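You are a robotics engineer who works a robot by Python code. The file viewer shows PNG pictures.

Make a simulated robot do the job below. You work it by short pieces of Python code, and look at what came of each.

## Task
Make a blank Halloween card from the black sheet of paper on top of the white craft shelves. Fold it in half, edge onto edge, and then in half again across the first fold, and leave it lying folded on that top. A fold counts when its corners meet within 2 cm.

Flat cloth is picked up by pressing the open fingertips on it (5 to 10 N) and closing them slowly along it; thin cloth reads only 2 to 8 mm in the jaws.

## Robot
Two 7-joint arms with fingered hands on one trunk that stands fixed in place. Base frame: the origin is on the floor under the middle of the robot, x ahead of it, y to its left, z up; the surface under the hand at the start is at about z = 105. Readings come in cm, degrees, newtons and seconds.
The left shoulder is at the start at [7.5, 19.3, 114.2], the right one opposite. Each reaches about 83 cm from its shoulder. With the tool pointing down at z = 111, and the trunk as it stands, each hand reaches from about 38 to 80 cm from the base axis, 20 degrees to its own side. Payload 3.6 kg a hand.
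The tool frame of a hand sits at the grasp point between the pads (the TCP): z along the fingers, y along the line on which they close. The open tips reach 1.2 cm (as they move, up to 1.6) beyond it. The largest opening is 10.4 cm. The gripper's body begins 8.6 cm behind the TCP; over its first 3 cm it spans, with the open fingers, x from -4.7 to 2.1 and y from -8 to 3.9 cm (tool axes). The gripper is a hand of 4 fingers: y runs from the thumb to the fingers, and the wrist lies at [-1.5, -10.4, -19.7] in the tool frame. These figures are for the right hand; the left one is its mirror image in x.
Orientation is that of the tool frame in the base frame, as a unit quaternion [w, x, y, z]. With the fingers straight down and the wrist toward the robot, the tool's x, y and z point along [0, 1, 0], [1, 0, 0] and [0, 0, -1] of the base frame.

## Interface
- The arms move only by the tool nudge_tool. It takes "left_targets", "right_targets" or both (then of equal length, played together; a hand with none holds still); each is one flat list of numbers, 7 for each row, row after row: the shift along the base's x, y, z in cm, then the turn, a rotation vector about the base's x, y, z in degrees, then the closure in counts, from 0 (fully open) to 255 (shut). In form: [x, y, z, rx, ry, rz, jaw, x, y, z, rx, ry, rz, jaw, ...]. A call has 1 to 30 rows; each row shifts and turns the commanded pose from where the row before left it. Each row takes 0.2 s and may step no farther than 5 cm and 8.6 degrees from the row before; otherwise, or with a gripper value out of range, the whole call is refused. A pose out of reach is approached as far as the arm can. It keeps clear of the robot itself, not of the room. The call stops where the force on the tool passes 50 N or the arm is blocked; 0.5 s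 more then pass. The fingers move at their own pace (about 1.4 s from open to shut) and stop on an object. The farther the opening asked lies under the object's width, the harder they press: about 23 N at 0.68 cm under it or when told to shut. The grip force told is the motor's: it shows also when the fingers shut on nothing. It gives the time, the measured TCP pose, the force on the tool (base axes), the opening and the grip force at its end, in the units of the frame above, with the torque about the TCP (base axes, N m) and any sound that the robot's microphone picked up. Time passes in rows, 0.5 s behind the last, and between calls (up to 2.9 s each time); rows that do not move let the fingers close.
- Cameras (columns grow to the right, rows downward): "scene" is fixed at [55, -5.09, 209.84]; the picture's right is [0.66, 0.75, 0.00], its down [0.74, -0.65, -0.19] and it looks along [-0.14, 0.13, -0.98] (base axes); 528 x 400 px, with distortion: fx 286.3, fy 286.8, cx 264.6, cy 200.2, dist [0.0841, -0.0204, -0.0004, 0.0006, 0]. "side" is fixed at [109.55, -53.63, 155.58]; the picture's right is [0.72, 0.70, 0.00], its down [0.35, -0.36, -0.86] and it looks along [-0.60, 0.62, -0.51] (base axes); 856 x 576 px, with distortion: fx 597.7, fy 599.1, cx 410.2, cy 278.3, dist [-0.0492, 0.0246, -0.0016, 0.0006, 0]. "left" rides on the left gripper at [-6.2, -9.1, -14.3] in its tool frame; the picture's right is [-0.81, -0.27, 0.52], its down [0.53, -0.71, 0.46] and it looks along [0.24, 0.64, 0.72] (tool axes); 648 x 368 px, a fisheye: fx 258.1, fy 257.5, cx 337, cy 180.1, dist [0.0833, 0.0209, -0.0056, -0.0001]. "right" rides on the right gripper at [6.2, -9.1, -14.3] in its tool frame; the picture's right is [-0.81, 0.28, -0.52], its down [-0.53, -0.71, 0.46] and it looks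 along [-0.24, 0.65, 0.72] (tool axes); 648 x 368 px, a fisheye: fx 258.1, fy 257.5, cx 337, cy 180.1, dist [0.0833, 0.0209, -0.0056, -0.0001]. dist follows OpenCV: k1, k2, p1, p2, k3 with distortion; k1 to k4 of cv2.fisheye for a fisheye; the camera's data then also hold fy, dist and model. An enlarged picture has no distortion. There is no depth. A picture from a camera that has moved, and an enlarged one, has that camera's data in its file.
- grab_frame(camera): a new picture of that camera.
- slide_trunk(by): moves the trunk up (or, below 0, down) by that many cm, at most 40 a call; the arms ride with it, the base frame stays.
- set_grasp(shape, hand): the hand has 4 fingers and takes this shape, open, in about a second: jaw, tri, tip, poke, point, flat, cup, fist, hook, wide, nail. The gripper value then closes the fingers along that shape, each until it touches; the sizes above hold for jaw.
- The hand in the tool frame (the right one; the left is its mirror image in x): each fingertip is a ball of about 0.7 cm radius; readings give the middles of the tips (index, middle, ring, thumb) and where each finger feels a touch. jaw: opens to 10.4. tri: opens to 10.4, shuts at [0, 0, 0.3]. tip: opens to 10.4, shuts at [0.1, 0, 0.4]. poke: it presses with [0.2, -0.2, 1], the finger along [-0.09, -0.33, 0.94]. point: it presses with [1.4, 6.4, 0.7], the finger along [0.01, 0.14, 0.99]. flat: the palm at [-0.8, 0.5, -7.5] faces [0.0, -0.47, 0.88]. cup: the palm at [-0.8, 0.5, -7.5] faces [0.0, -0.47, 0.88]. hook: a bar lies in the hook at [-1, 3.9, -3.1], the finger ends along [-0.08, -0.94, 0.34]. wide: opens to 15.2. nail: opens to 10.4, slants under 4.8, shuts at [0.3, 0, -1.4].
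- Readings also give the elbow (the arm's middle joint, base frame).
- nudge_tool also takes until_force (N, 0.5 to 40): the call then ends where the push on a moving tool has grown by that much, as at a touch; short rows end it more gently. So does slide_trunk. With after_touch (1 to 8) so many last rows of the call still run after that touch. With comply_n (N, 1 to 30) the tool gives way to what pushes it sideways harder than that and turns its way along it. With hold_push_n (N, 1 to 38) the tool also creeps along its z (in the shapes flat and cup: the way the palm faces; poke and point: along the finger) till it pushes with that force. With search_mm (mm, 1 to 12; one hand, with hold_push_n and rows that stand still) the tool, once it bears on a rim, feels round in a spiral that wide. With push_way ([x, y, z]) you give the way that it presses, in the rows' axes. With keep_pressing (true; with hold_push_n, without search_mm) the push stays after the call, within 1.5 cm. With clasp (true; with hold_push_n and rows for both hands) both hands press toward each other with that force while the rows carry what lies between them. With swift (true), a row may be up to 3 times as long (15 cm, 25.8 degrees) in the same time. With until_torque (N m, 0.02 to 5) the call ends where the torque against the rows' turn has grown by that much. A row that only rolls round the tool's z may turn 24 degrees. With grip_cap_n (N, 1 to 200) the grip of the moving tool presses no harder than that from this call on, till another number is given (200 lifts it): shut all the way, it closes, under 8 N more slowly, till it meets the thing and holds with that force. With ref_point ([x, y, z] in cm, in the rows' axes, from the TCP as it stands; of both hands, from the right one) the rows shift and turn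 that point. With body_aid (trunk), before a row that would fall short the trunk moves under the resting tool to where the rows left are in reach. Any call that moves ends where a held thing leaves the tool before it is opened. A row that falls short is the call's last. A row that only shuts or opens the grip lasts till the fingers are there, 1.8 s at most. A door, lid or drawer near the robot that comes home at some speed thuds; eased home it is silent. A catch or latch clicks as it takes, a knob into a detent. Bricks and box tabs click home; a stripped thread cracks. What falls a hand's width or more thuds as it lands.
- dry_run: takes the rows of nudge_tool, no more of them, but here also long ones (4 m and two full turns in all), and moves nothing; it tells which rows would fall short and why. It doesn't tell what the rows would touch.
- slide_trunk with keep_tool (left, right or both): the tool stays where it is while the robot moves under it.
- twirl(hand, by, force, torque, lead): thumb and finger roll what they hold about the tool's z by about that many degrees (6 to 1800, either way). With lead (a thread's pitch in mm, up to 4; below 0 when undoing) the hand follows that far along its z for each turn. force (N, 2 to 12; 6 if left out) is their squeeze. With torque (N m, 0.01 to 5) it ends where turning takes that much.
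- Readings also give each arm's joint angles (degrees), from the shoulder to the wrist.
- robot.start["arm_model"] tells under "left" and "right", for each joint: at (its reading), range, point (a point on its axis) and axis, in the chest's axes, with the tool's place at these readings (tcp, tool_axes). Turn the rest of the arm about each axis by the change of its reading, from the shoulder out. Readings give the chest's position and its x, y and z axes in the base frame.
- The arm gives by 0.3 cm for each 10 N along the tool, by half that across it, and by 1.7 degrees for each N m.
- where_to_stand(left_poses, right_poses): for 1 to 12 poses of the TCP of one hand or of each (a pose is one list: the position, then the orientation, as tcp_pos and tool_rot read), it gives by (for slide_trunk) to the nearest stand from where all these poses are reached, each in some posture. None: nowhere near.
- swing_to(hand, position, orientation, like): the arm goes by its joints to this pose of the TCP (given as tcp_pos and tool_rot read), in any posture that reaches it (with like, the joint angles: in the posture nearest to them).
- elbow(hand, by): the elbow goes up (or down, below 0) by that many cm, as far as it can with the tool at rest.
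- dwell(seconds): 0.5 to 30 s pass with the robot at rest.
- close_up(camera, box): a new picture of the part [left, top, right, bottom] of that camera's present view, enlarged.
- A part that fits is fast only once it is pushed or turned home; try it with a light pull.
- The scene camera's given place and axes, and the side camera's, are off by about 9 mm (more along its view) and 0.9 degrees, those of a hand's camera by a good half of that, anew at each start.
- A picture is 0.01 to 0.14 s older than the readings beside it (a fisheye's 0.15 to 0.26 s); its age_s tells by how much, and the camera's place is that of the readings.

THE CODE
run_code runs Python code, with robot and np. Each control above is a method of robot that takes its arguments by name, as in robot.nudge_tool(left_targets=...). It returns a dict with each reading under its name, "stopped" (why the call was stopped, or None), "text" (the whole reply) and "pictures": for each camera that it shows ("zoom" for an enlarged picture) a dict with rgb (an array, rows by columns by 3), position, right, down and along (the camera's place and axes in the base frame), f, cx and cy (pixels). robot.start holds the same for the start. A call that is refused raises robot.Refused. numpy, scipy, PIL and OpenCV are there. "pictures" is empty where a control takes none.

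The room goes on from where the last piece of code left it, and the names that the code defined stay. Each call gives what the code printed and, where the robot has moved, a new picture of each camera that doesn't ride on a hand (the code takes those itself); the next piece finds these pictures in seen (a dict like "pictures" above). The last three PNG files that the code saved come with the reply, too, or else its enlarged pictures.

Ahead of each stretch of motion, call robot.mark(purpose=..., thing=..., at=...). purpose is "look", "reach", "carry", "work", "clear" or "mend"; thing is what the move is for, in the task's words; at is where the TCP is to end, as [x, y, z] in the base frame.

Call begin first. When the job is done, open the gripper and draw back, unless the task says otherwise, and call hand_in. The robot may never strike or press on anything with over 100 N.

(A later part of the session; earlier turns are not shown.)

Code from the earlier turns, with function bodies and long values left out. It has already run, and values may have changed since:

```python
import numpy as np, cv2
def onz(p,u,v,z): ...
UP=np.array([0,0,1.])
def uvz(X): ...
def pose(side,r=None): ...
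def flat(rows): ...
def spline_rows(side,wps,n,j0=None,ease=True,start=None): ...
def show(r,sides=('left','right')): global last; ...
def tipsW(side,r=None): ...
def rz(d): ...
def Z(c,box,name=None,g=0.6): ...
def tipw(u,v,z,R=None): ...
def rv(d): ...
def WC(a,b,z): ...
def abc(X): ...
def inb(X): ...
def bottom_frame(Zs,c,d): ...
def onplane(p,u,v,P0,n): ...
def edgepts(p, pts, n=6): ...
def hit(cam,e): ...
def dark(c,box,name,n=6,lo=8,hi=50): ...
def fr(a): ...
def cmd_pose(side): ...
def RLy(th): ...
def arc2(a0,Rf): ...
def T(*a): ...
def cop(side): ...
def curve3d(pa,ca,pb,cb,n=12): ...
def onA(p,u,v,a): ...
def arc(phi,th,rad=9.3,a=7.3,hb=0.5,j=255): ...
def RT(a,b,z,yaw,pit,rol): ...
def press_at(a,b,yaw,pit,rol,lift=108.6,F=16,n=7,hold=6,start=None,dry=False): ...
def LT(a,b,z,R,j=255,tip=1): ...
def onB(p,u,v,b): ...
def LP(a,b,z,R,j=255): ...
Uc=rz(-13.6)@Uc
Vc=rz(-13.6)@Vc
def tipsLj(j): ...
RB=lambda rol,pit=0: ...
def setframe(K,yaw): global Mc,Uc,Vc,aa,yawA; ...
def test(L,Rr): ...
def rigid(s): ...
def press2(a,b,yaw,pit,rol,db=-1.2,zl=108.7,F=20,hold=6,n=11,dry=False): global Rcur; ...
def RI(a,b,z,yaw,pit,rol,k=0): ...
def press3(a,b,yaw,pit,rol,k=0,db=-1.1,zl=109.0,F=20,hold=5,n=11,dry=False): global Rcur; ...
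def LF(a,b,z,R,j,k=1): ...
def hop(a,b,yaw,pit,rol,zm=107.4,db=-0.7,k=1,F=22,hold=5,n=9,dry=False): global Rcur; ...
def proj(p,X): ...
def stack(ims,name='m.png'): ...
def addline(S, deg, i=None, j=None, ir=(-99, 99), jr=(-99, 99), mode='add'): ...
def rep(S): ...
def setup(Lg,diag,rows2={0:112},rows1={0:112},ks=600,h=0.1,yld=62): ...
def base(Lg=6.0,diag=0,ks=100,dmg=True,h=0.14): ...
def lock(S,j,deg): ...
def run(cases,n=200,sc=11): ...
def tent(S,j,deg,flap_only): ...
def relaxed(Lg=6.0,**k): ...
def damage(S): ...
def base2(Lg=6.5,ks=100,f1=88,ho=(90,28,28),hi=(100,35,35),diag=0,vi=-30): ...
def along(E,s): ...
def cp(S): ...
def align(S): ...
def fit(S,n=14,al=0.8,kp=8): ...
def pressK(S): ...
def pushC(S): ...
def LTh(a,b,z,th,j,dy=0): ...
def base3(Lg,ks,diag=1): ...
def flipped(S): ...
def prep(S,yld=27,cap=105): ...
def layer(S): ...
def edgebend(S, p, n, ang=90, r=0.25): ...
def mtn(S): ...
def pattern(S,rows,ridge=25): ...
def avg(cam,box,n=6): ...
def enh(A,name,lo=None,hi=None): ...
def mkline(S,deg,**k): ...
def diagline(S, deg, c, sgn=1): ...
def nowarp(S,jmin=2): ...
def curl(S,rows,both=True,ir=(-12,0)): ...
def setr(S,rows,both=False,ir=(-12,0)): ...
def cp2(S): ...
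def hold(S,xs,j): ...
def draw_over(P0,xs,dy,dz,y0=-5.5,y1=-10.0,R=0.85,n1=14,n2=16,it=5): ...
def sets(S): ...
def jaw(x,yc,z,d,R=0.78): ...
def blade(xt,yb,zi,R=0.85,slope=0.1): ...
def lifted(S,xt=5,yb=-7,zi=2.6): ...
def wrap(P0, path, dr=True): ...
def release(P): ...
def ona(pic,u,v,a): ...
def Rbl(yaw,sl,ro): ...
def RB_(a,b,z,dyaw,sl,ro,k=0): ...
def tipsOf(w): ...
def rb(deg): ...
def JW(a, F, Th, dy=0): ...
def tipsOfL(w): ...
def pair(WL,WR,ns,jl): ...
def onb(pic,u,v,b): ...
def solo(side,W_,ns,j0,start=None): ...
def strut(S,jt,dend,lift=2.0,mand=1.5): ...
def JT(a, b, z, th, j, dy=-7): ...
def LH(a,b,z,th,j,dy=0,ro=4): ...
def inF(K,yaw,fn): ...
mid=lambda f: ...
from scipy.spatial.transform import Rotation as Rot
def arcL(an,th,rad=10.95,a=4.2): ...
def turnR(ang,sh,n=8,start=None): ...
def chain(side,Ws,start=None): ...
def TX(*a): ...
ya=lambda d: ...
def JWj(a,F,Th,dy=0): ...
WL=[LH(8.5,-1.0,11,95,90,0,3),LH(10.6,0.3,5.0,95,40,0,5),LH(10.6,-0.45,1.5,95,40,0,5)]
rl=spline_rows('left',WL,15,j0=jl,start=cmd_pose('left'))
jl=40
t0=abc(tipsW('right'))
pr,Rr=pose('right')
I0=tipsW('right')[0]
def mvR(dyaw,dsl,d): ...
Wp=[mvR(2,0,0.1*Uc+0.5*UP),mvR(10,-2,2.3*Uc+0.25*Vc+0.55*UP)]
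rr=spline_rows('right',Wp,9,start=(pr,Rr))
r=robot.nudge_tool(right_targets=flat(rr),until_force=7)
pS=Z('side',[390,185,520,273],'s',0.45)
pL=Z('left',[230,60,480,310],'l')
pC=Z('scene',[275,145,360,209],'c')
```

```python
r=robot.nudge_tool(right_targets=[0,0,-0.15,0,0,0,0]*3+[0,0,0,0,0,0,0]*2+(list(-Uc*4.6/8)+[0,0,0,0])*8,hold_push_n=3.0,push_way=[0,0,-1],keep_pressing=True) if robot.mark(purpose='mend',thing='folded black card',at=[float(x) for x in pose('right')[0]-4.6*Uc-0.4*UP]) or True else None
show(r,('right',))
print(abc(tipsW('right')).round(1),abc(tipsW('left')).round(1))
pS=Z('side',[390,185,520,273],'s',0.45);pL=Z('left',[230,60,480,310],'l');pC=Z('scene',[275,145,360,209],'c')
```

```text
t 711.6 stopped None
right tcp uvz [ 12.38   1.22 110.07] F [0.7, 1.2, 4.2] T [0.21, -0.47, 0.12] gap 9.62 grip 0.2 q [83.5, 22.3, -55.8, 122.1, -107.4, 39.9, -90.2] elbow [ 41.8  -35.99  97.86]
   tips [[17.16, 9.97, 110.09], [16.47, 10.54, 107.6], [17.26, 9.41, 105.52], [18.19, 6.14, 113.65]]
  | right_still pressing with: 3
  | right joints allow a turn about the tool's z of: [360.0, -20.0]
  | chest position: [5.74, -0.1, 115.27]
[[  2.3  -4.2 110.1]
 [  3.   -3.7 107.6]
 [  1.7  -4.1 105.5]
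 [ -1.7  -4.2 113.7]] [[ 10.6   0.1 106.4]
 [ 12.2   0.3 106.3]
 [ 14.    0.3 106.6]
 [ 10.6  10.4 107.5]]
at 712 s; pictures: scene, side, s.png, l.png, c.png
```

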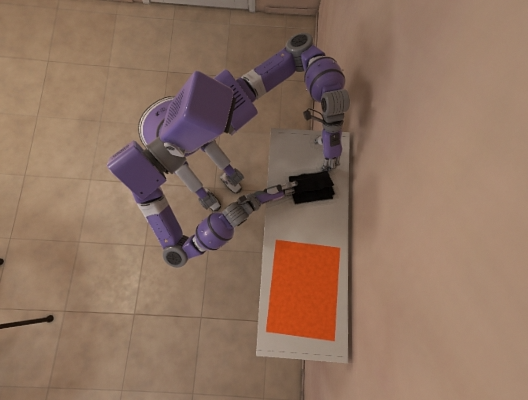

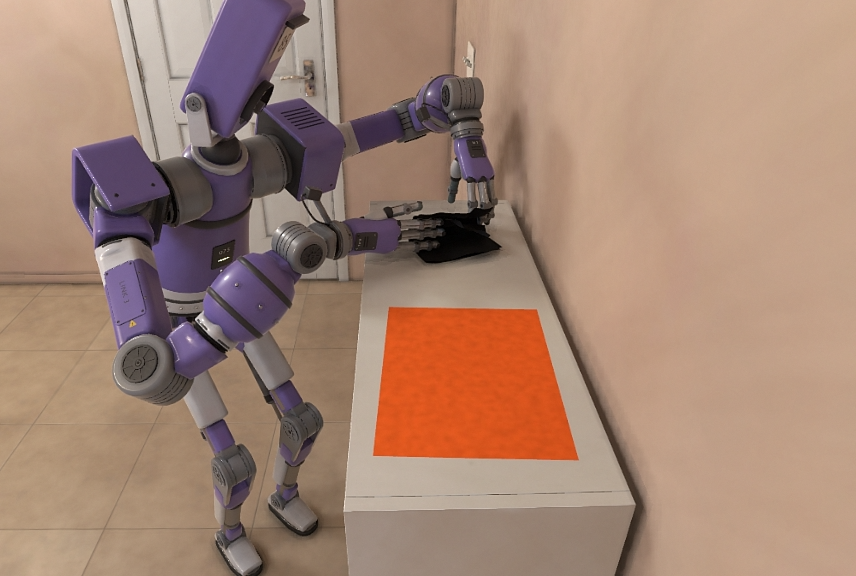

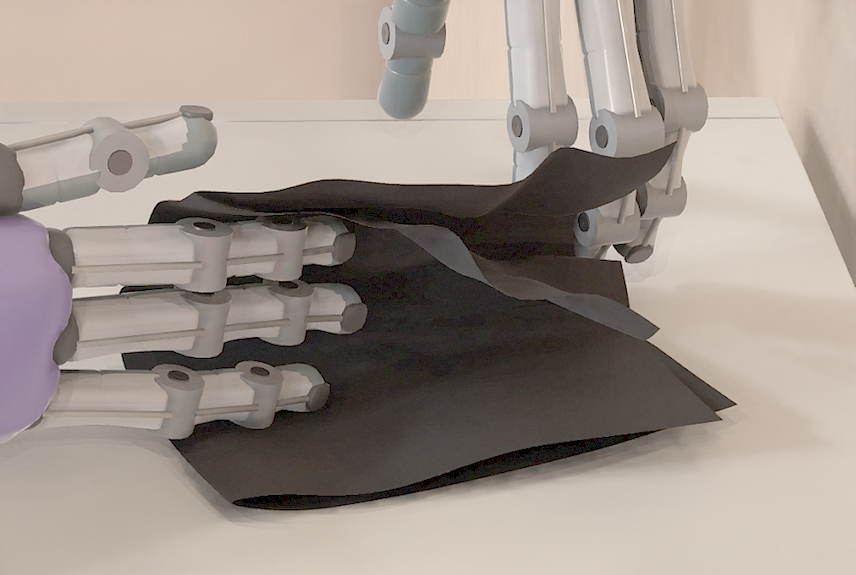

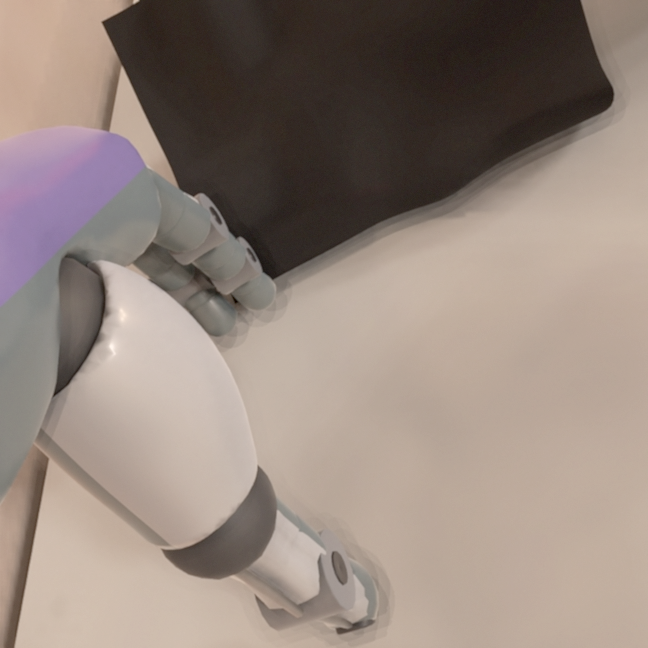

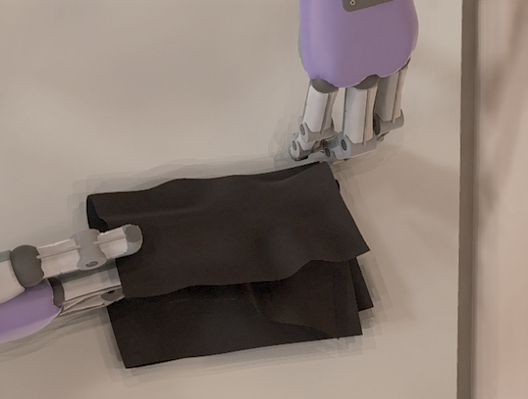

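```python
print('K',T((pC,86,197),(pL,614,97)),'Hout',T((pC,329,160),(pS,574,215)),'inner',T((pC,339,185),(pS,622,262)),'C',T((pC,370,250),(pS,678,142),(pL,103,22)),'B',T((pC,342,338),(pS,659,331)),'D',T((pC,374,307),(pS,737,404)),'M1',T((pC,126,368),(pS,233,501)))
WL=[LH(12.6,0.6,1.5,95,75,2,5),LH(13.7,-0.2,1.4,96,110,2,5),LH(13.5,-1.4,1.3,96,135,2,5)]
for w in WL: print(tipsOfL(w),uvz(w[0]+w[1]@np.array([1.5,-10.4,-19.7])).round(1))
rl=spline_rows('left',WL,9,j0=jl,start=cmd_pose('left'))
print(robot.dry_run(left_targets=flat(rl))['text'][:60])
```

```text
K ([-2.6, 0.3, 106.7], [0.14, 0.14]) Hout ([11.3, -1.3, 108.3], [0.23, 0.23]) inner ([12.0, -2.7, 107.3], [0.02, 0.02]) C ([10.7, -8.0, 113.4], [0.12, 0.04, 0.15]) B ([8.8, -11.8, 109.8], [0.14, 0.14]) D ([12.2, -10.0, 106.2], [0.04, 0.04]) M1 ([-2.7, -10.0, 105.7], [0.01, 0.01])
[[12.6, 0.6, 106.5], [14.3, 0.7, 106.3], [16.0, 0.6, 106.5], [13.0, 9.4, 107.3]] [ -3.7  18.6 127.5]
[[13.7, -0.2, 106.4], [15.4, -0.1, 106.2], [17.1, -0.2, 106.4], [14.1, 7.2, 107.2]] [ -2.2  20.2 127.5]
[[13.5, -1.4, 106.3], [15.2, -1.3, 106.1], [16.9, -1.4, 106.3], [13.9, 5.0, 107.0]] [ -0.5  20.5 127.4]
every row is in reach
left fingertips at the last pose, as n
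at 712 s; pictures: scene, side
```

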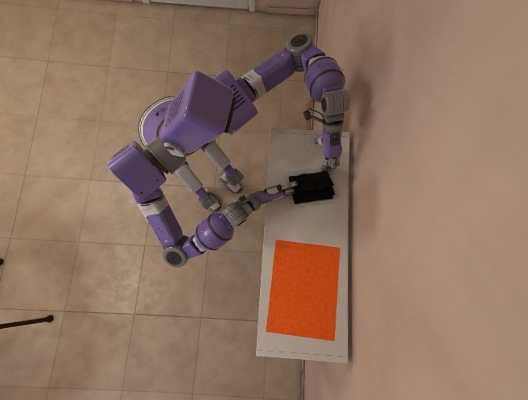

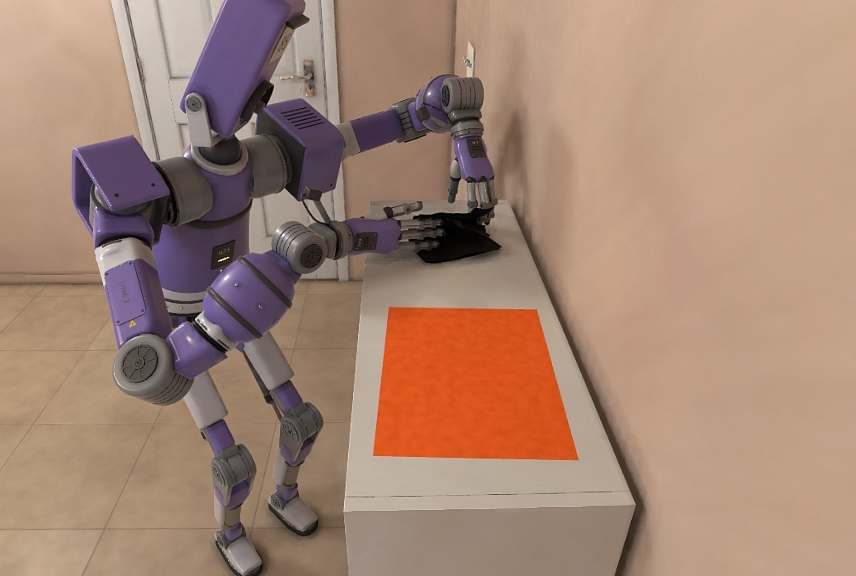

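```python
WL=[LH(12.5,0.6,1.5,95,75,4,5),LH(13.5,-0.2,1.4,96,110,6,5),LH(13.2,-1.4,1.3,96,135,6,5)]
rl=spline_rows('left',WL,9,j0=jl,start=cmd_pose('left'));jl=135
robot.mark(purpose='mend',thing='folded black card',at=[float(x) for x in WL[-1][0]])
r=robot.nudge_tool(left_targets=flat(rl),until_force=7);show(r,('left',))
pr,Rr=pose('right');I0=tipsW('right')[0]
Wp=[mvR(0,0,0.1*Uc+0.5*UP),mvR(0,0,2.4*Uc+0.55*UP)]
rr=spline_rows('right',Wp,8,start=(pr,Rr))
robot.mark(purpose='mend',thing='folded black card',at=[float(x) for x in Wp[-1][0]])
r=robot.nudge_tool(right_targets=flat(rr),until_force=7);show(r,('right',))
print(abc(tipsW('right')).round(1),abc(tipsW('left')).round(1))
pS=Z('side',[390,185,520,273],'s',0.45);pL=Z('left',[230,60,480,310],'l');pC=Z('scene',[275,145,360,209],'c')
```

```text
t 714.3 stopped None
left tcp uvz [  8.44  19.25 106.84] F [0.1, 0.2, -0.1] T [0.01, 0.01, 0.03] gap 4.78 grip 0.1 q [4.6, 100.2, 43.1, 107.8, 107.2, -72.4, 5.1] elbow [-26.1    8.53 120.09]
   tips [[11.51, 19.74, 106.2], [11.08, 21.36, 105.98], [10.46, 22.89, 106.26], [5.62, 18.15, 106.93]]
  | right_still pressing with: 3
  | left joints allow a turn about the tool's z of: [120.0, -160.0]
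  | chest position: [5.74, -0.11, 115.27]
t 716.3 stopped None
right tcp uvz [ 11.97   3.47 110.79] F [-0.7, -0.9, -1.4] T [-0.01, -0.05, -0.02] gap 9.62 grip 0.0 q [85.8, 18.3, -56.5, 117.6, -107.5, 40.7, -89.9] elbow [ 41.2  -33.76  98.64]
   tips [[16.74, 12.23, 110.69], [16.05, 12.76, 108.19], [16.87, 11.65, 106.22], [17.79, 8.45, 114.3]]
  | right joints allow a turn about the tool's z of: [360.0, -20.0]
  | chest position: [5.76, -0.11, 115.27]
[[  4.6  -4.4 110.7]
 [  5.3  -3.9 108.2]
 [  4.   -4.4 106.2]
 [  0.6  -4.4 114.3]] [[ 13.2  -1.3 106.2]
 [ 14.9  -1.3 106. ]
 [ 16.5  -1.1 106.2]
 [ 13.2   4.9 106.9]]
at 717 s; pictures: scene, side, s.png, l.png, c.png
```

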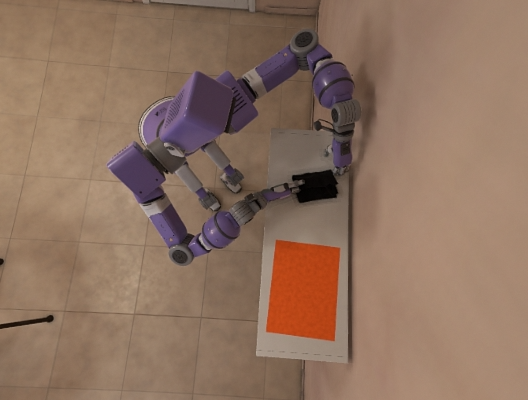

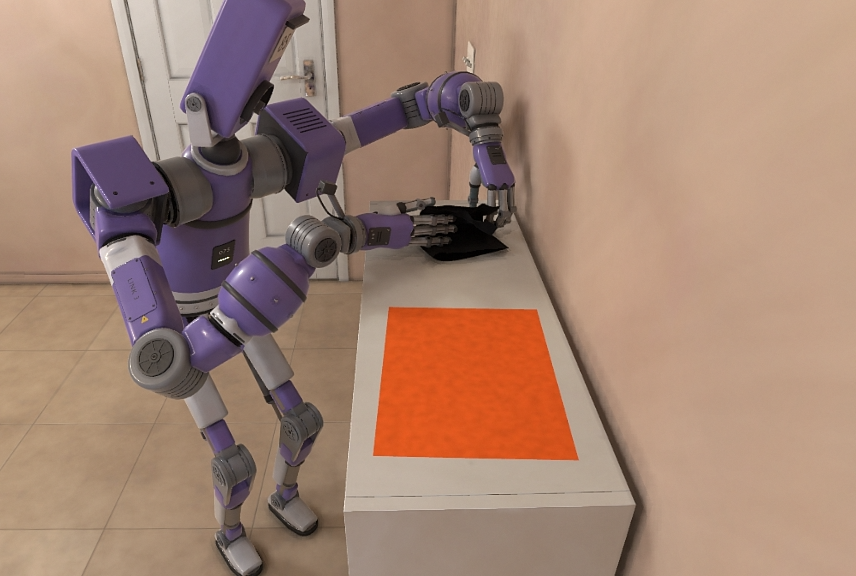

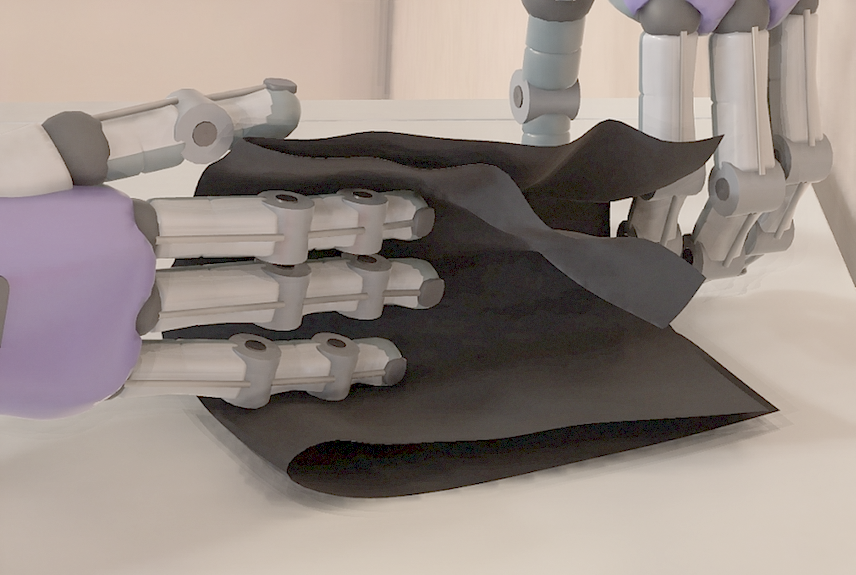

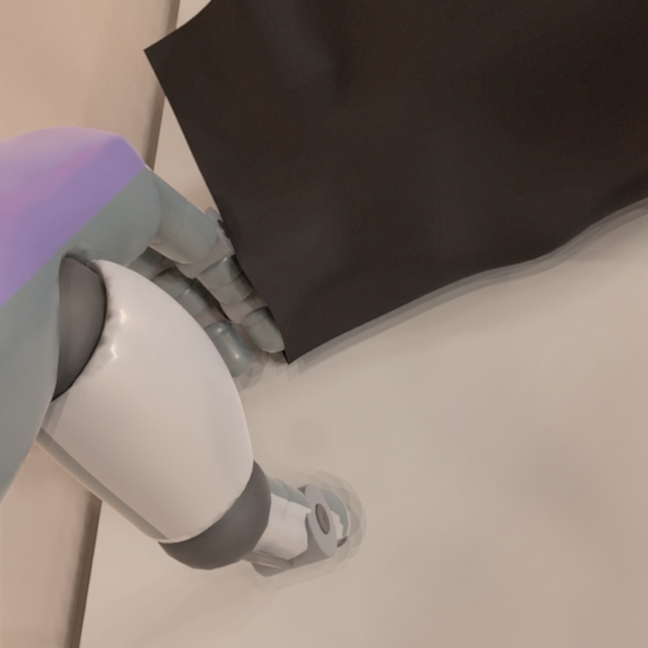

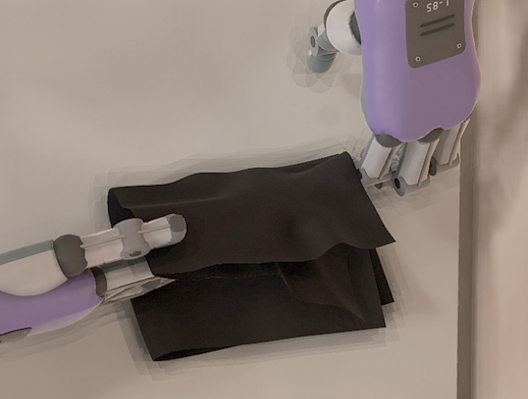

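```python
rr=[list(Uc*2.2/7-UP*0.1/7)+[0,0,0,0]]*7
robot.mark(purpose='mend',thing='folded black card',at=[float(x) for x in pose('right')[0]+2.2*Uc])
r=robot.nudge_tool(right_targets=flat(rr),until_force=6);show(r)
print(abc(tipsW('right')).round(1),abc(tipsW('left')).round(1))
pS=Z('side',[390,185,520,273],'s',0.45);pL=Z('left',[230,60,480,310],'l');pC=Z('scene',[275,145,360,209],'c')
```

```text
t 718.4 stopped None
left tcp uvz [  8.45  19.28 106.84] F [1.1, -0.1, 1.4] T [0.01, 0.0, 0.0] gap 4.82 grip 0.0 q [4.7, 100.1, 43.1, 107.8, 107.1, -72.4, 5.1] elbow [-26.1    8.53 120.09]
   tips [[11.52, 19.77, 106.2], [11.06, 21.35, 106.0], [10.47, 22.92, 106.27], [5.49, 18.15, 106.88]]
right tcp uvz [ 11.3    5.53 110.62] F [1.4, -0.7, -0.1] T [-0.04, -0.01, -0.06] gap 9.62 grip 0.1 q [86.9, 14.8, -57.6, 113.1, -107.8, 40.2, -91.2] elbow [ 39.94 -31.59  98.58]
   tips [[16.06, 14.29, 110.52], [15.37, 14.82, 108.02], [16.19, 13.71, 106.05], [17.11, 10.51, 114.13]]
  | right joints allow a turn about the tool's z of: [360.0, -20.0]
  | chest position: [5.76, -0.11, 115.27]
[[  6.7  -4.3 110.5]
 [  7.4  -3.7 108. ]
 [  6.1  -4.2 106. ]
 [  2.8  -4.3 114.1]] [[ 13.2  -1.3 106.2]
 [ 14.8  -1.3 106. ]
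 [ 16.5  -1.1 106.3]
 [ 13.2   4.9 106.9]]
at 718 s; pictures: scene, side, s.png, l.png, c.png
```

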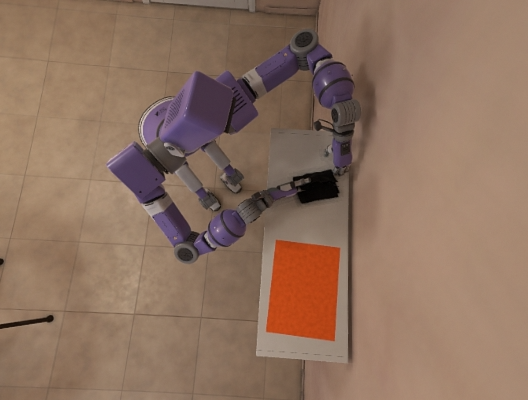

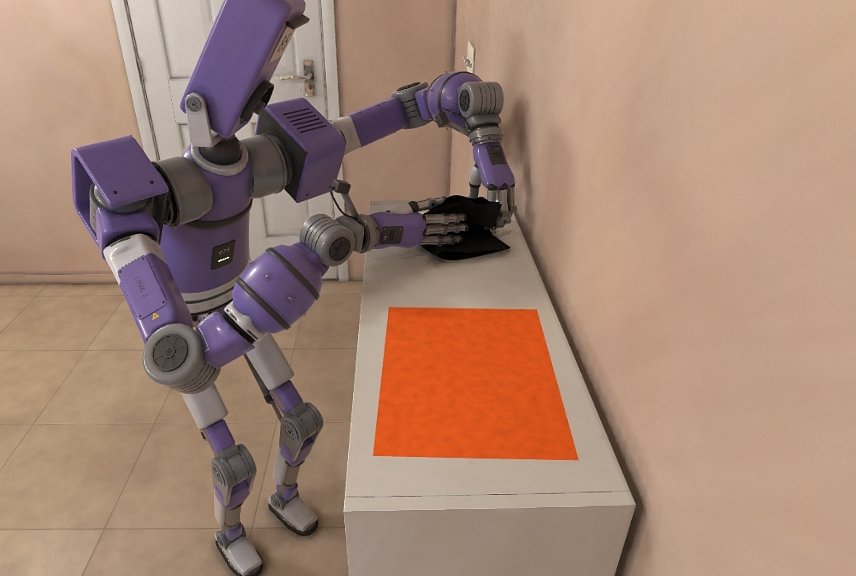

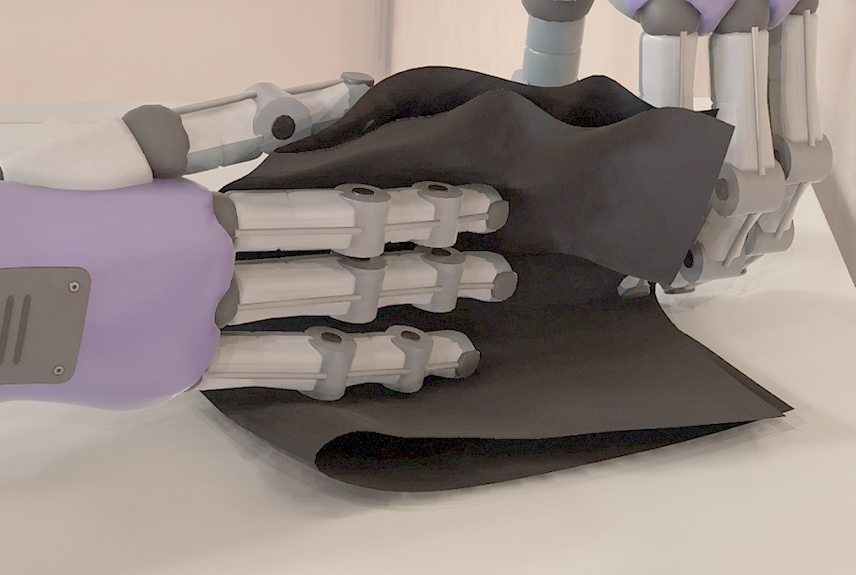

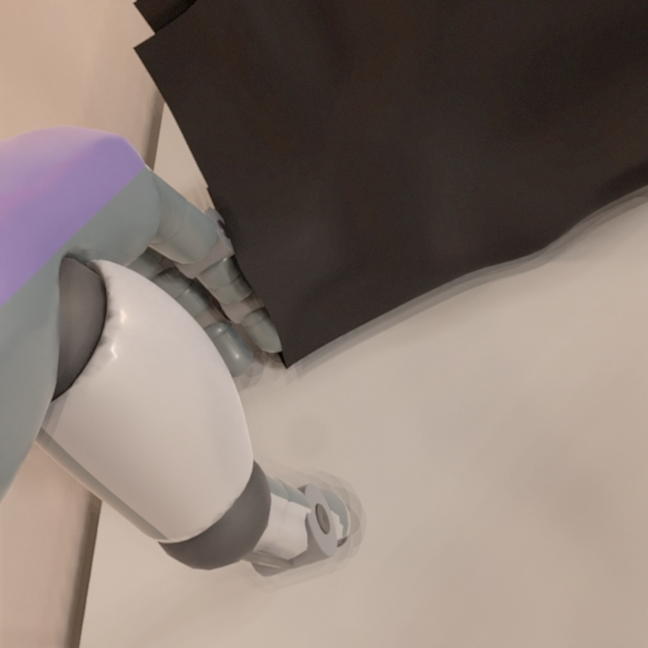

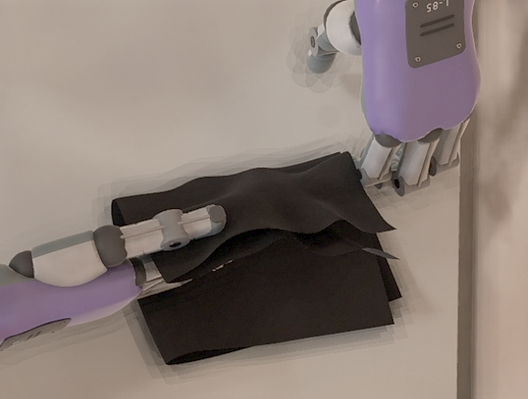

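```python
robot.mark(purpose='mend',thing='folded black card',at=[float(x) for x in pose('right')[0]-0.5*UP])
r=robot.nudge_tool(right_targets=[0,0,-0.15,0,0,0,0]*3+[0,0,0,0,0,0,0]*3,hold_push_n=3.5,push_way=[0,0,-1],keep_pressing=True);show(r,('right',))
print(abc(tipsW('right')).round(1))
pS=Z('side',[400,185,520,266],'s',0.45);pL=Z('left',[200,20,480,300],'l');pC=Z('scene',[280,150,350,203],'c')
```

```text
t 720.1 stopped None
right tcp uvz [ 11.3    5.65 109.87] F [0.3, 1.2, 3.1] T [0.13, -0.37, 0.03] gap 9.62 grip 0.1 q [85.9, 15.1, -58.1, 113.0, -108.0, 39.1, -92.8] elbow [ 40.23 -31.66  98.29]
   tips [[16.07, 14.42, 109.92], [15.4, 14.98, 107.43], [16.14, 13.84, 105.62], [17.1, 10.58, 113.48]]
  | left_mean force: [0.33, 0.24, 0.55]
  | right_mean force: [-0.07, -0.29, 2.82]
  | right_still pressing with: 3.5
  | right joints allow a turn about the tool's z of: [360.0, -20.0]
  | chest position: [5.74, -0.11, 115.27]
[[  6.8  -4.3 109.9]
 [  7.6  -3.8 107.4]
 [  6.3  -4.2 105.6]
 [  2.9  -4.3 113.5]]
at 720 s; pictures: scene, side, s.png, l.png, c.png
```

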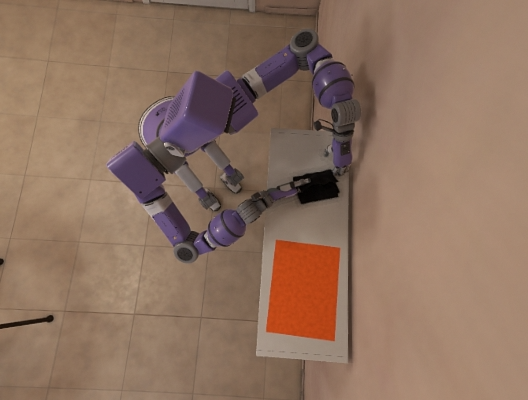

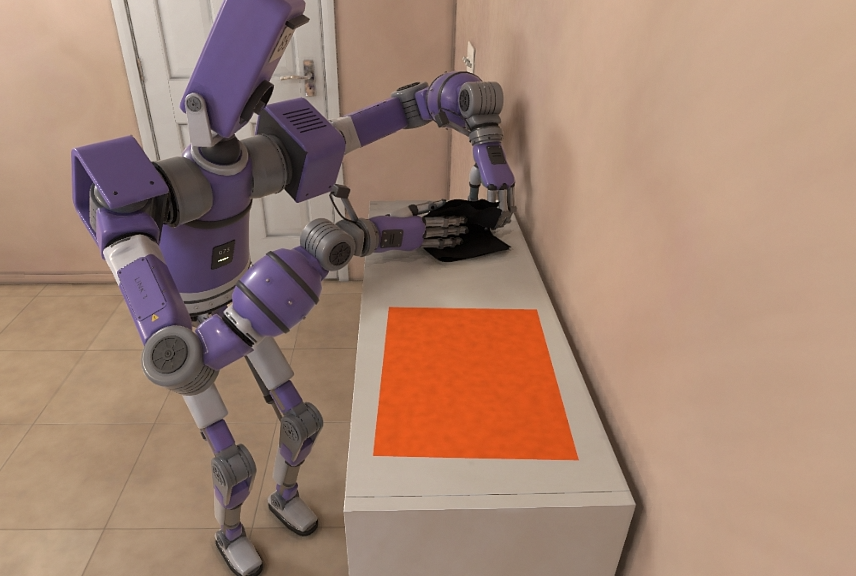

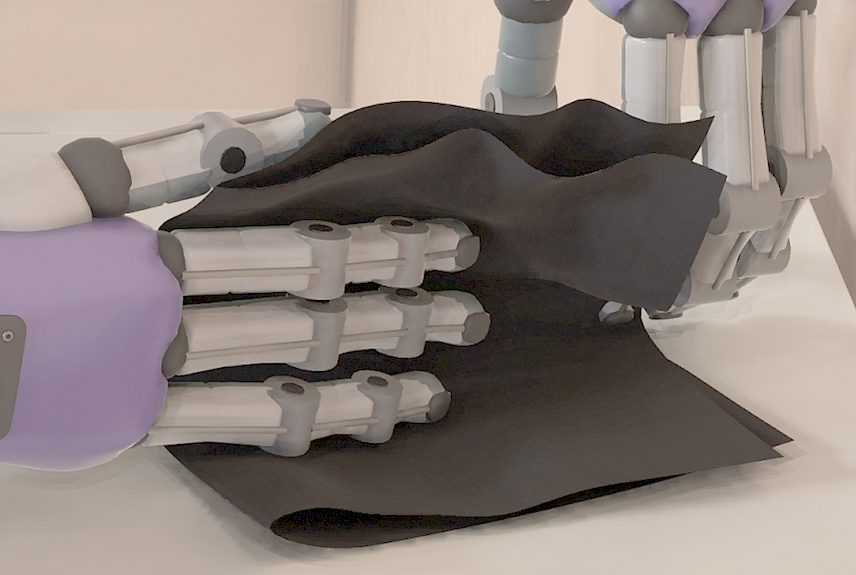

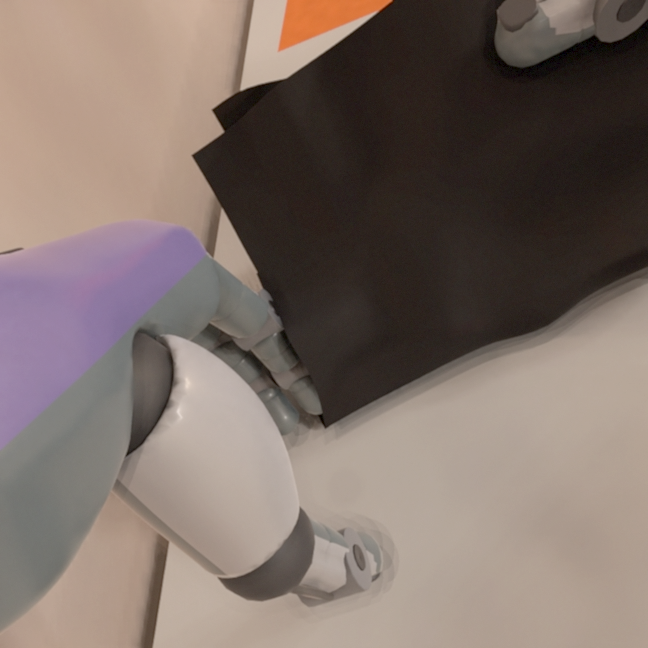

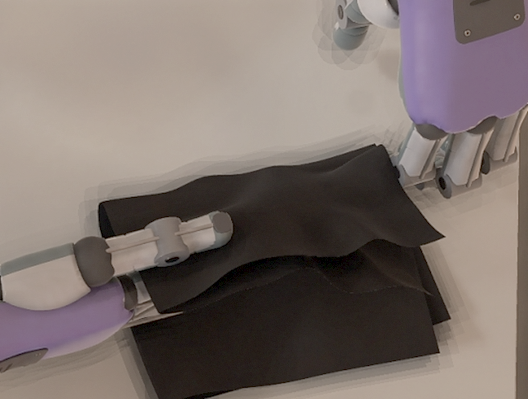

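```python
print('C',T((pS,714,116),(pC,445,236),(pL,192,156)),'B',T((pS,727,176),(pC,432,294),(pL,212,109)))
print('M2',T((pS,213,187),(pC,161,313)),'K',abc(onz(pC,99,204,106.8)).round(1),'Hf',T((pL,326,427),(pC,380,145)))
print('outer a4',T((pS,410,100),(pC,262,256)),'inner',T((pS,475,129),(pC,305,258)),'outer wr',T((pS,588,99),(pC,378,239)),'inner wr',T((pS,660,154),(pC,395,287)))
print('hinge',[abc(onz(pL,*px,106.2)).round(1).tolist() for px in ((326,427),(400,386),(490,342),(540,326),(590,292),(647,264))])
print('D',T((pS,794,440),(pC,450,320)),'A',T((pS,783,455),(pC,439,353)))
```

```text
C ([12.5, -7.2, 113.8], [0.05, 0.11, 0.15]) B ([11.5, -9.6, 113.4], [0.19, 0.13, 0.11])
M2 ([-0.9, -7.5, 114.0], [0.15, 0.15]) K [ -1.   -0.4 106.8] Hf ([13.3, -0.3, 105.1], [0.21, 0.21])
outer a4 ([4.3, -6.4, 115.1], [0.21, 0.21]) inner ([6.1, -6.7, 114.2], [0.02, 0.02]) outer wr ([9.3, -6.7, 114.6], [0.1, 0.1]) inner wr ([9.9, -9.0, 113.9], [0.19, 0.19])
hinge [[12.8, 0.3, 106.2], [9.6, -0.0, 106.2], [6.1, -0.1, 106.2], [4.4, 0.1, 106.2], [2.5, -0.3, 106.2], [0.6, -0.4, 106.2]]
D ([14.2, -9.8, 105.7], [0.0, 0.0]) A ([13.1, -11.3, 106.2], [0.0, 0.0])
at 720 s; pictures: none, as the robot has not moved
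```

```python
p0,R0=cmd_pose('left')
W0=[(p0+0.8*Uc+0.15*UP,R0,jl),(p0+0.8*Uc+2.3*Vc+1.0*UP,R0,jl)]
A0_=5.4
W1=[JWj(10.5,(1.8,5.0),(8.0,5.7),4),JWj(A0_+0.6,(-0.9,7.4),(5.1,8.1),0),JWj(A0_,(-3.7,8.4),(2.3,9.0),0),JWj(A0_,(-5.4,8.1),(0.6,8.7),0),JWj(A0_,(-6.5,7.1),(-0.5,7.7),0)]
rl0=spline_rows('left',W0,5,j0=jl,start=(p0,R0),ease=False);rl1=spline_rows('left',W1,20,j0=jl,start=W0[-1][:2])
print(robot.dry_run(left_targets=flat(rl0+rl1))['text'][:60])
robot.mark(purpose='mend',thing='folded black card',at=[float(x) for x in W1[-1][0]])
r=robot.nudge_tool(left_targets=flat(rl0),until_force=7);show(r,('left',))
pS=Z('side',[400,185,520,266],'s',0.45);pL=Z('left',[200,20,480,300],'l')
```

```text
every row is in reach
left fingertips at the last pose, as n
t 722.2 stopped None
left tcp uvz [  6.05  19.25 107.75] F [0.4, 0.7, -1.2] T [-0.01, -0.01, 0.03] gap 4.82 grip 0.0 q [8.4, 95.8, 44.1, 108.1, 106.3, -78.3, 3.6] elbow [-27.49   7.74 117.94]
   tips [[9.12, 19.74, 107.11], [8.66, 21.32, 106.91], [8.07, 22.89, 107.18], [3.1, 18.12, 107.79]]
  | right_still pressing with: 3.5
  | left joints allow a turn about the tool's z of: [120.0, -170.0]
  | chest position: [5.74, -0.12, 115.27]
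at 722 s; pictures: scene, side, s.png, l.png
```

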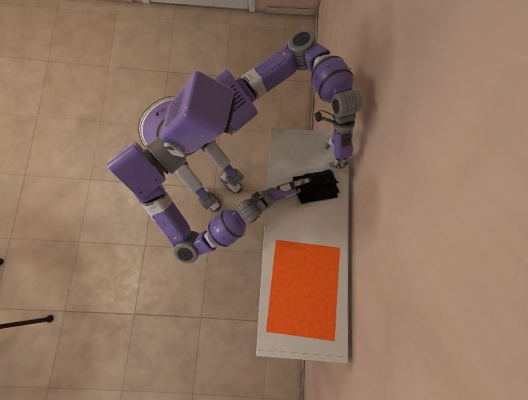

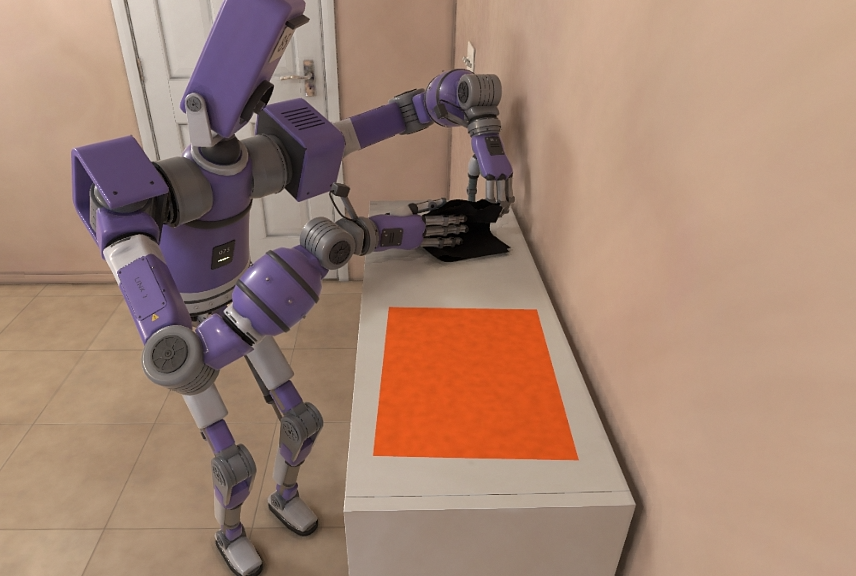

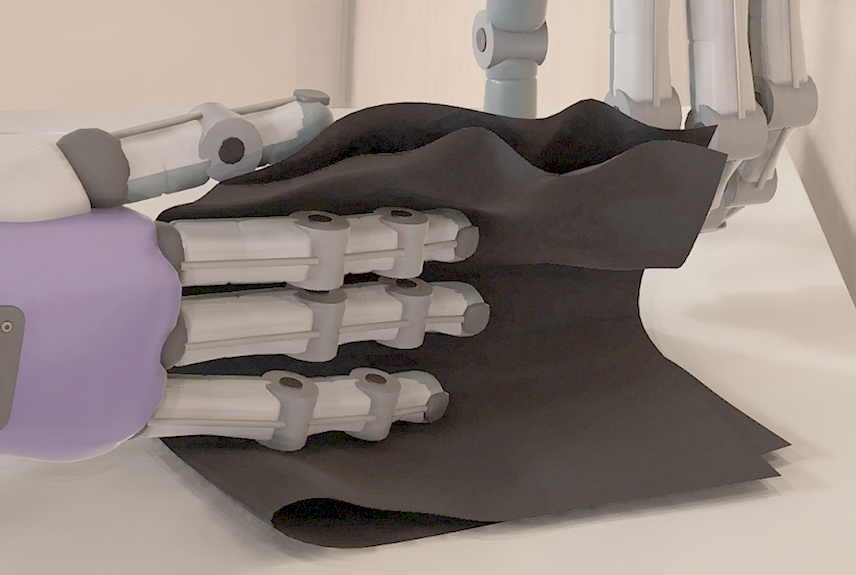

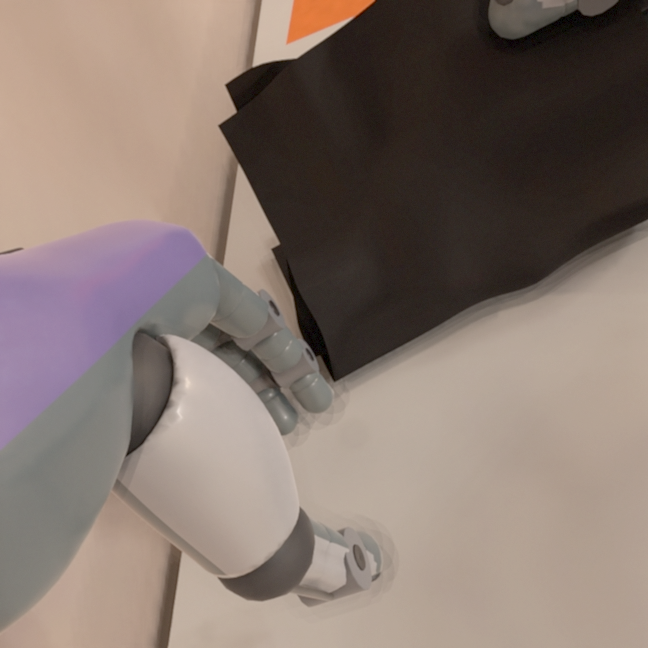

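```python
rl1=spline_rows('left',W1,20,j0=jl,start=cmd_pose('left'))
r=robot.nudge_tool(left_targets=flat(rl1),until_force=7);show(r);jl=W1[-1][2]
print(abc(tipsW('right')).round(1),abc(tipsW('left')).round(1))
pS=Z('side',[400,185,520,266],'s',0.45);pL=Z('left',[200,100,480,368],'l');pR=Z('right',[240,20,460,210],'r')
```

```text
t 729.3 stopped None
left tcp uvz [ 15.56  13.46 112.74] F [-0.9, 0.5, 0.5] T [-0.05, 0.0, 0.0] gap 4.56 grip 0.1 q [4.0, 117.3, 48.0, 109.8, 113.1, -67.8, 12.4] elbow [-20.86   7.87 127.9 ]
   tips [[18.58, 13.69, 112.02], [18.1, 15.23, 112.09], [17.75, 16.86, 112.43], [12.61, 12.64, 112.72]]
right tcp uvz [ 11.27   5.57 110.22] F [0.5, -0.5, 3.1] T [0.06, -0.36, -0.07] gap 9.62 grip 0.0 q [86.1, 15.1, -57.9, 113.2, -108.4, 39.4, -92.2] elbow [ 40.18 -31.86  98.06]
   tips [[16.05, 14.46, 110.05], [15.39, 14.89, 107.78], [16.32, 13.71, 105.84], [17.07, 10.49, 113.84]]
  | right_still pressing with: 3.5
  | left joints allow a turn about the tool's z of: [110.0, -110.0]
  | chest position: [5.74, -0.14, 115.27]
[[  6.9  -4.3 110. ]
 [  7.5  -3.8 107.8]
 [  6.1  -4.4 105.8]
 [  2.8  -4.2 113.8]] [[  5.5  -6.5 112. ]
 [  7.1  -6.5 112.1]
 [  8.8  -6.6 112.4]
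 [  6.   -0.5 112.7]]
at 730 s; pictures: scene, side, s.png, l.png, r.png
```

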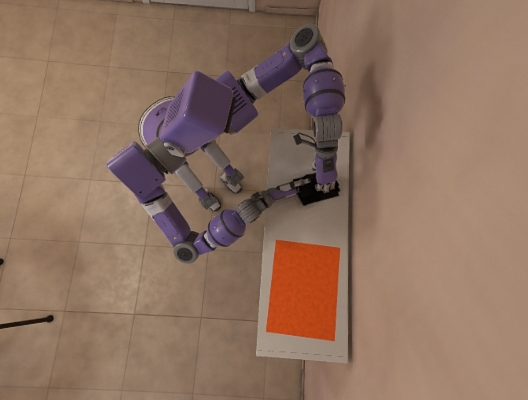

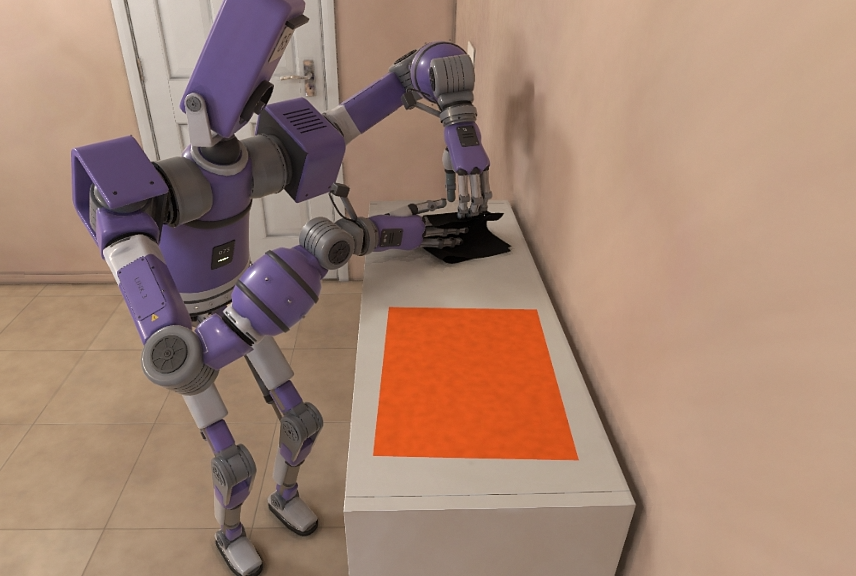

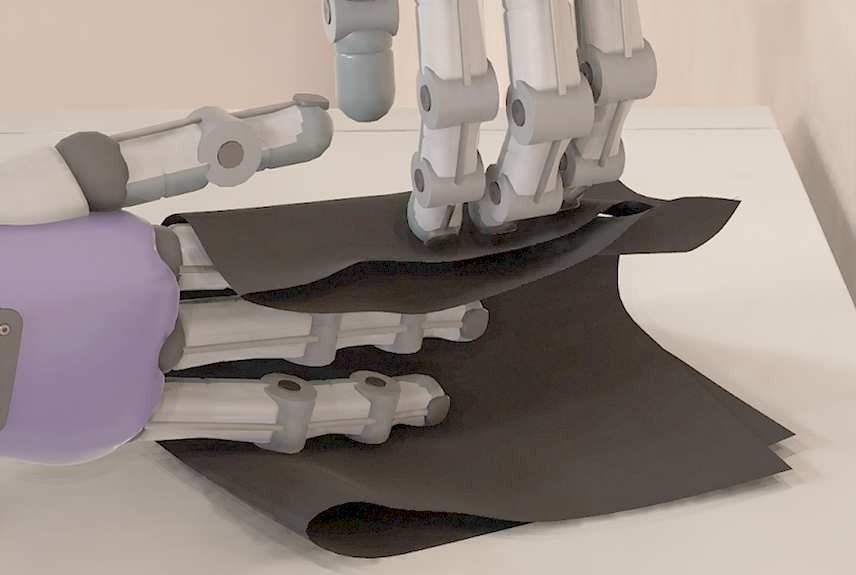

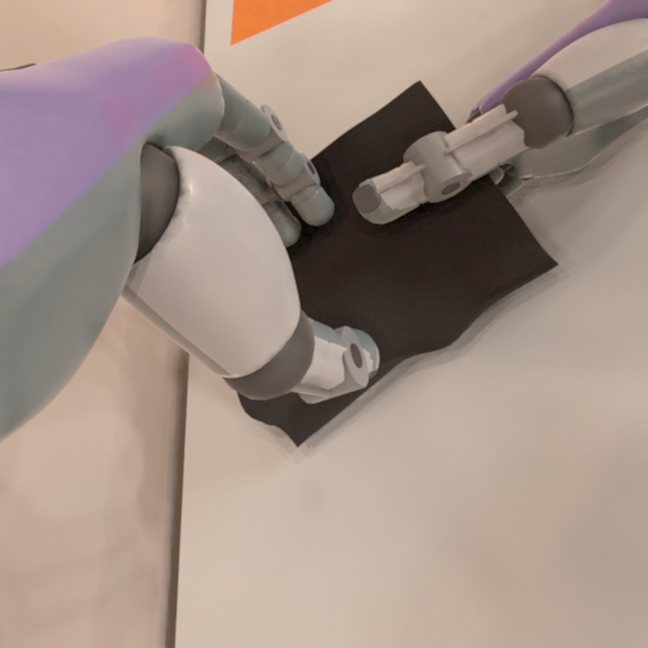

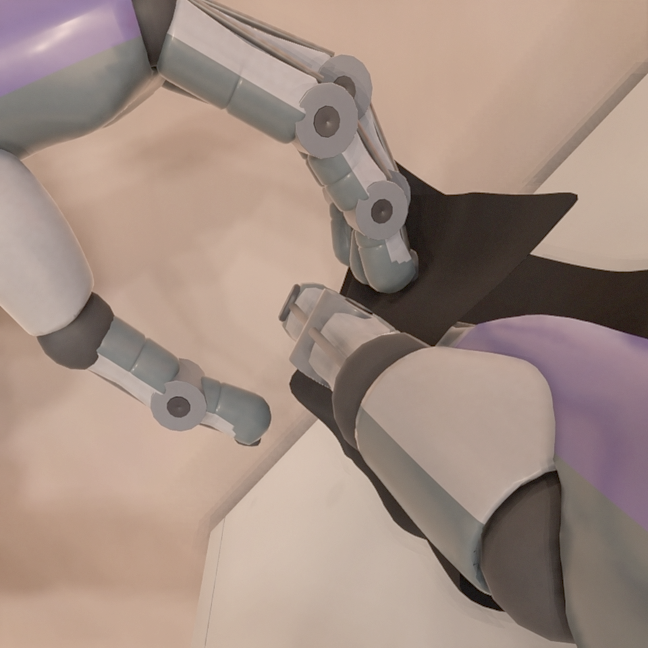

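```python
pC=Z('scene',[280,150,350,203],'c')
print('M2',T((pS,240,294),(pL,420,82)),'B',T((pS,741,200),(pR,577,196)),'K',T((pL,558,264),(pS,150,425)))
print('outer edge',[abc(onz(pL,*px,111.3)).round(1).tolist() for px in ((420,82),(380,112),(345,136),(312,160))])
print('outer edge side',[abc(onz(pS,*px,111.3)).round(1).tolist() for px in ((300,285),(362,261),(440,263),(520,247),(590,222),(645,206))])
print('hinge',[abc(onz(pL,*px,106.8)).round(1).tolist() for px in ((558,264),(490,308),(445,346),(385,375),(298,446))])
```

```text
M2 ([-0.9, -9.0, 111.8], [0.07, 0.07]) B ([9.7, -11.5, 110.3], [3.47, 3.47]) K ([-1.1, -1.8, 104.8], [0.58, 0.58])
outer edge [[-1.0, -9.4, 111.3], [1.1, -9.2, 111.3], [2.9, -9.2, 111.3], [4.8, -9.2, 111.3]]
outer edge side [[1.1, -8.1, 111.3], [3.0, -7.3, 111.3], [4.8, -8.0, 111.3], [7.1, -7.8, 111.3], [9.4, -7.0, 111.3], [11.1, -6.5, 111.3]]
hinge [[-1.5, -1.1, 106.8], [1.7, -0.9, 106.8], [4.1, -0.4, 106.8], [7.1, -0.4, 106.8], [12.3, 0.5, 106.8]]
at 730 s; pictures: c.png
```

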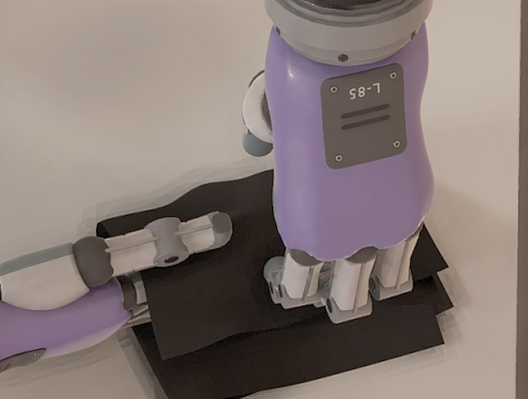

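```python
Wp=[JWj(5.4,(-6.9,5.8),(-1.3,6.5),0),JWj(5.4,(-6.7,4.35),(-1.9,4.75),0)]
for w in Wp: print(tipsOfL(w),w[2])
rl=solo('left',Wp,[4,6],jl)
print(robot.dry_run(left_targets=flat(rl))['text'][:60])
robot.mark(purpose='mend',thing='folded black card',at=[float(x) for x in Wp[-1][0]])
r=robot.nudge_tool(left_targets=flat(rl),until_force=7);show(r);jl=Wp[-1][2]
print(abc(tipsW('right')).round(1),abc(tipsW('left')).round(1))
pS=Z('side',[400,185,520,266],'s',0.45);pL=Z('left',[200,100,480,368],'l');pC=Z('scene',[280,150,350,203],'c')
```

```text
[[5.4, -6.9, 110.8], [7.1, -6.9, 110.7], [8.8, -7.0, 111.1], [6.0, -1.3, 111.6]] 153
[[5.4, -6.7, 109.4], [7.1, -6.7, 109.3], [8.8, -6.8, 109.6], [6.0, -1.9, 109.8]] 174
every row is in reach
left fingertips at the last pose, as n
t 732.0 stopped None
left tcp uvz [ 16.38  13.48 110.02] F [0.8, -0.7, 2.2] T [0.0, -0.07, -0.01] gap 3.24 grip 4.6 q [1.9, 116.2, 46.2, 112.8, 109.4, -62.8, 14.1] elbow [-21.21   8.87 127.32]
   tips [[18.59, 13.48, 109.44], [18.07, 15.09, 109.63], [17.71, 16.64, 109.79], [14.44, 12.85, 110.01]]
right tcp uvz [ 11.3    5.51 109.98] F [-0.4, -2.2, 3.0] T [0.03, -0.3, -0.06] gap 9.62 grip 0.1 q [86.1, 15.0, -58.0, 113.1, -108.1, 39.4, -92.4] elbow [ 40.18 -31.86  98.06]
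   tips [[15.93, 14.29, 109.84], [15.14, 14.68, 107.5], [16.18, 13.85, 105.56], [17.09, 10.46, 113.58]]
  | right_still pressing with: 3.5
  | left joints allow a turn about the tool's z of: [120.0, -120.0]
  | chest position: [5.72, -0.15, 115.28]
[[  6.8  -4.1 109.8]
 [  7.3  -3.5 107.5]
 [  6.3  -4.3 105.6]
 [  2.8  -4.3 113.6]] [[  5.3  -6.5 109.4]
 [  7.   -6.4 109.6]
 [  8.6  -6.5 109.8]
 [  5.8  -2.3 110. ]]
at 732 s; pictures: scene, side, s.png, l.png, c.png
```

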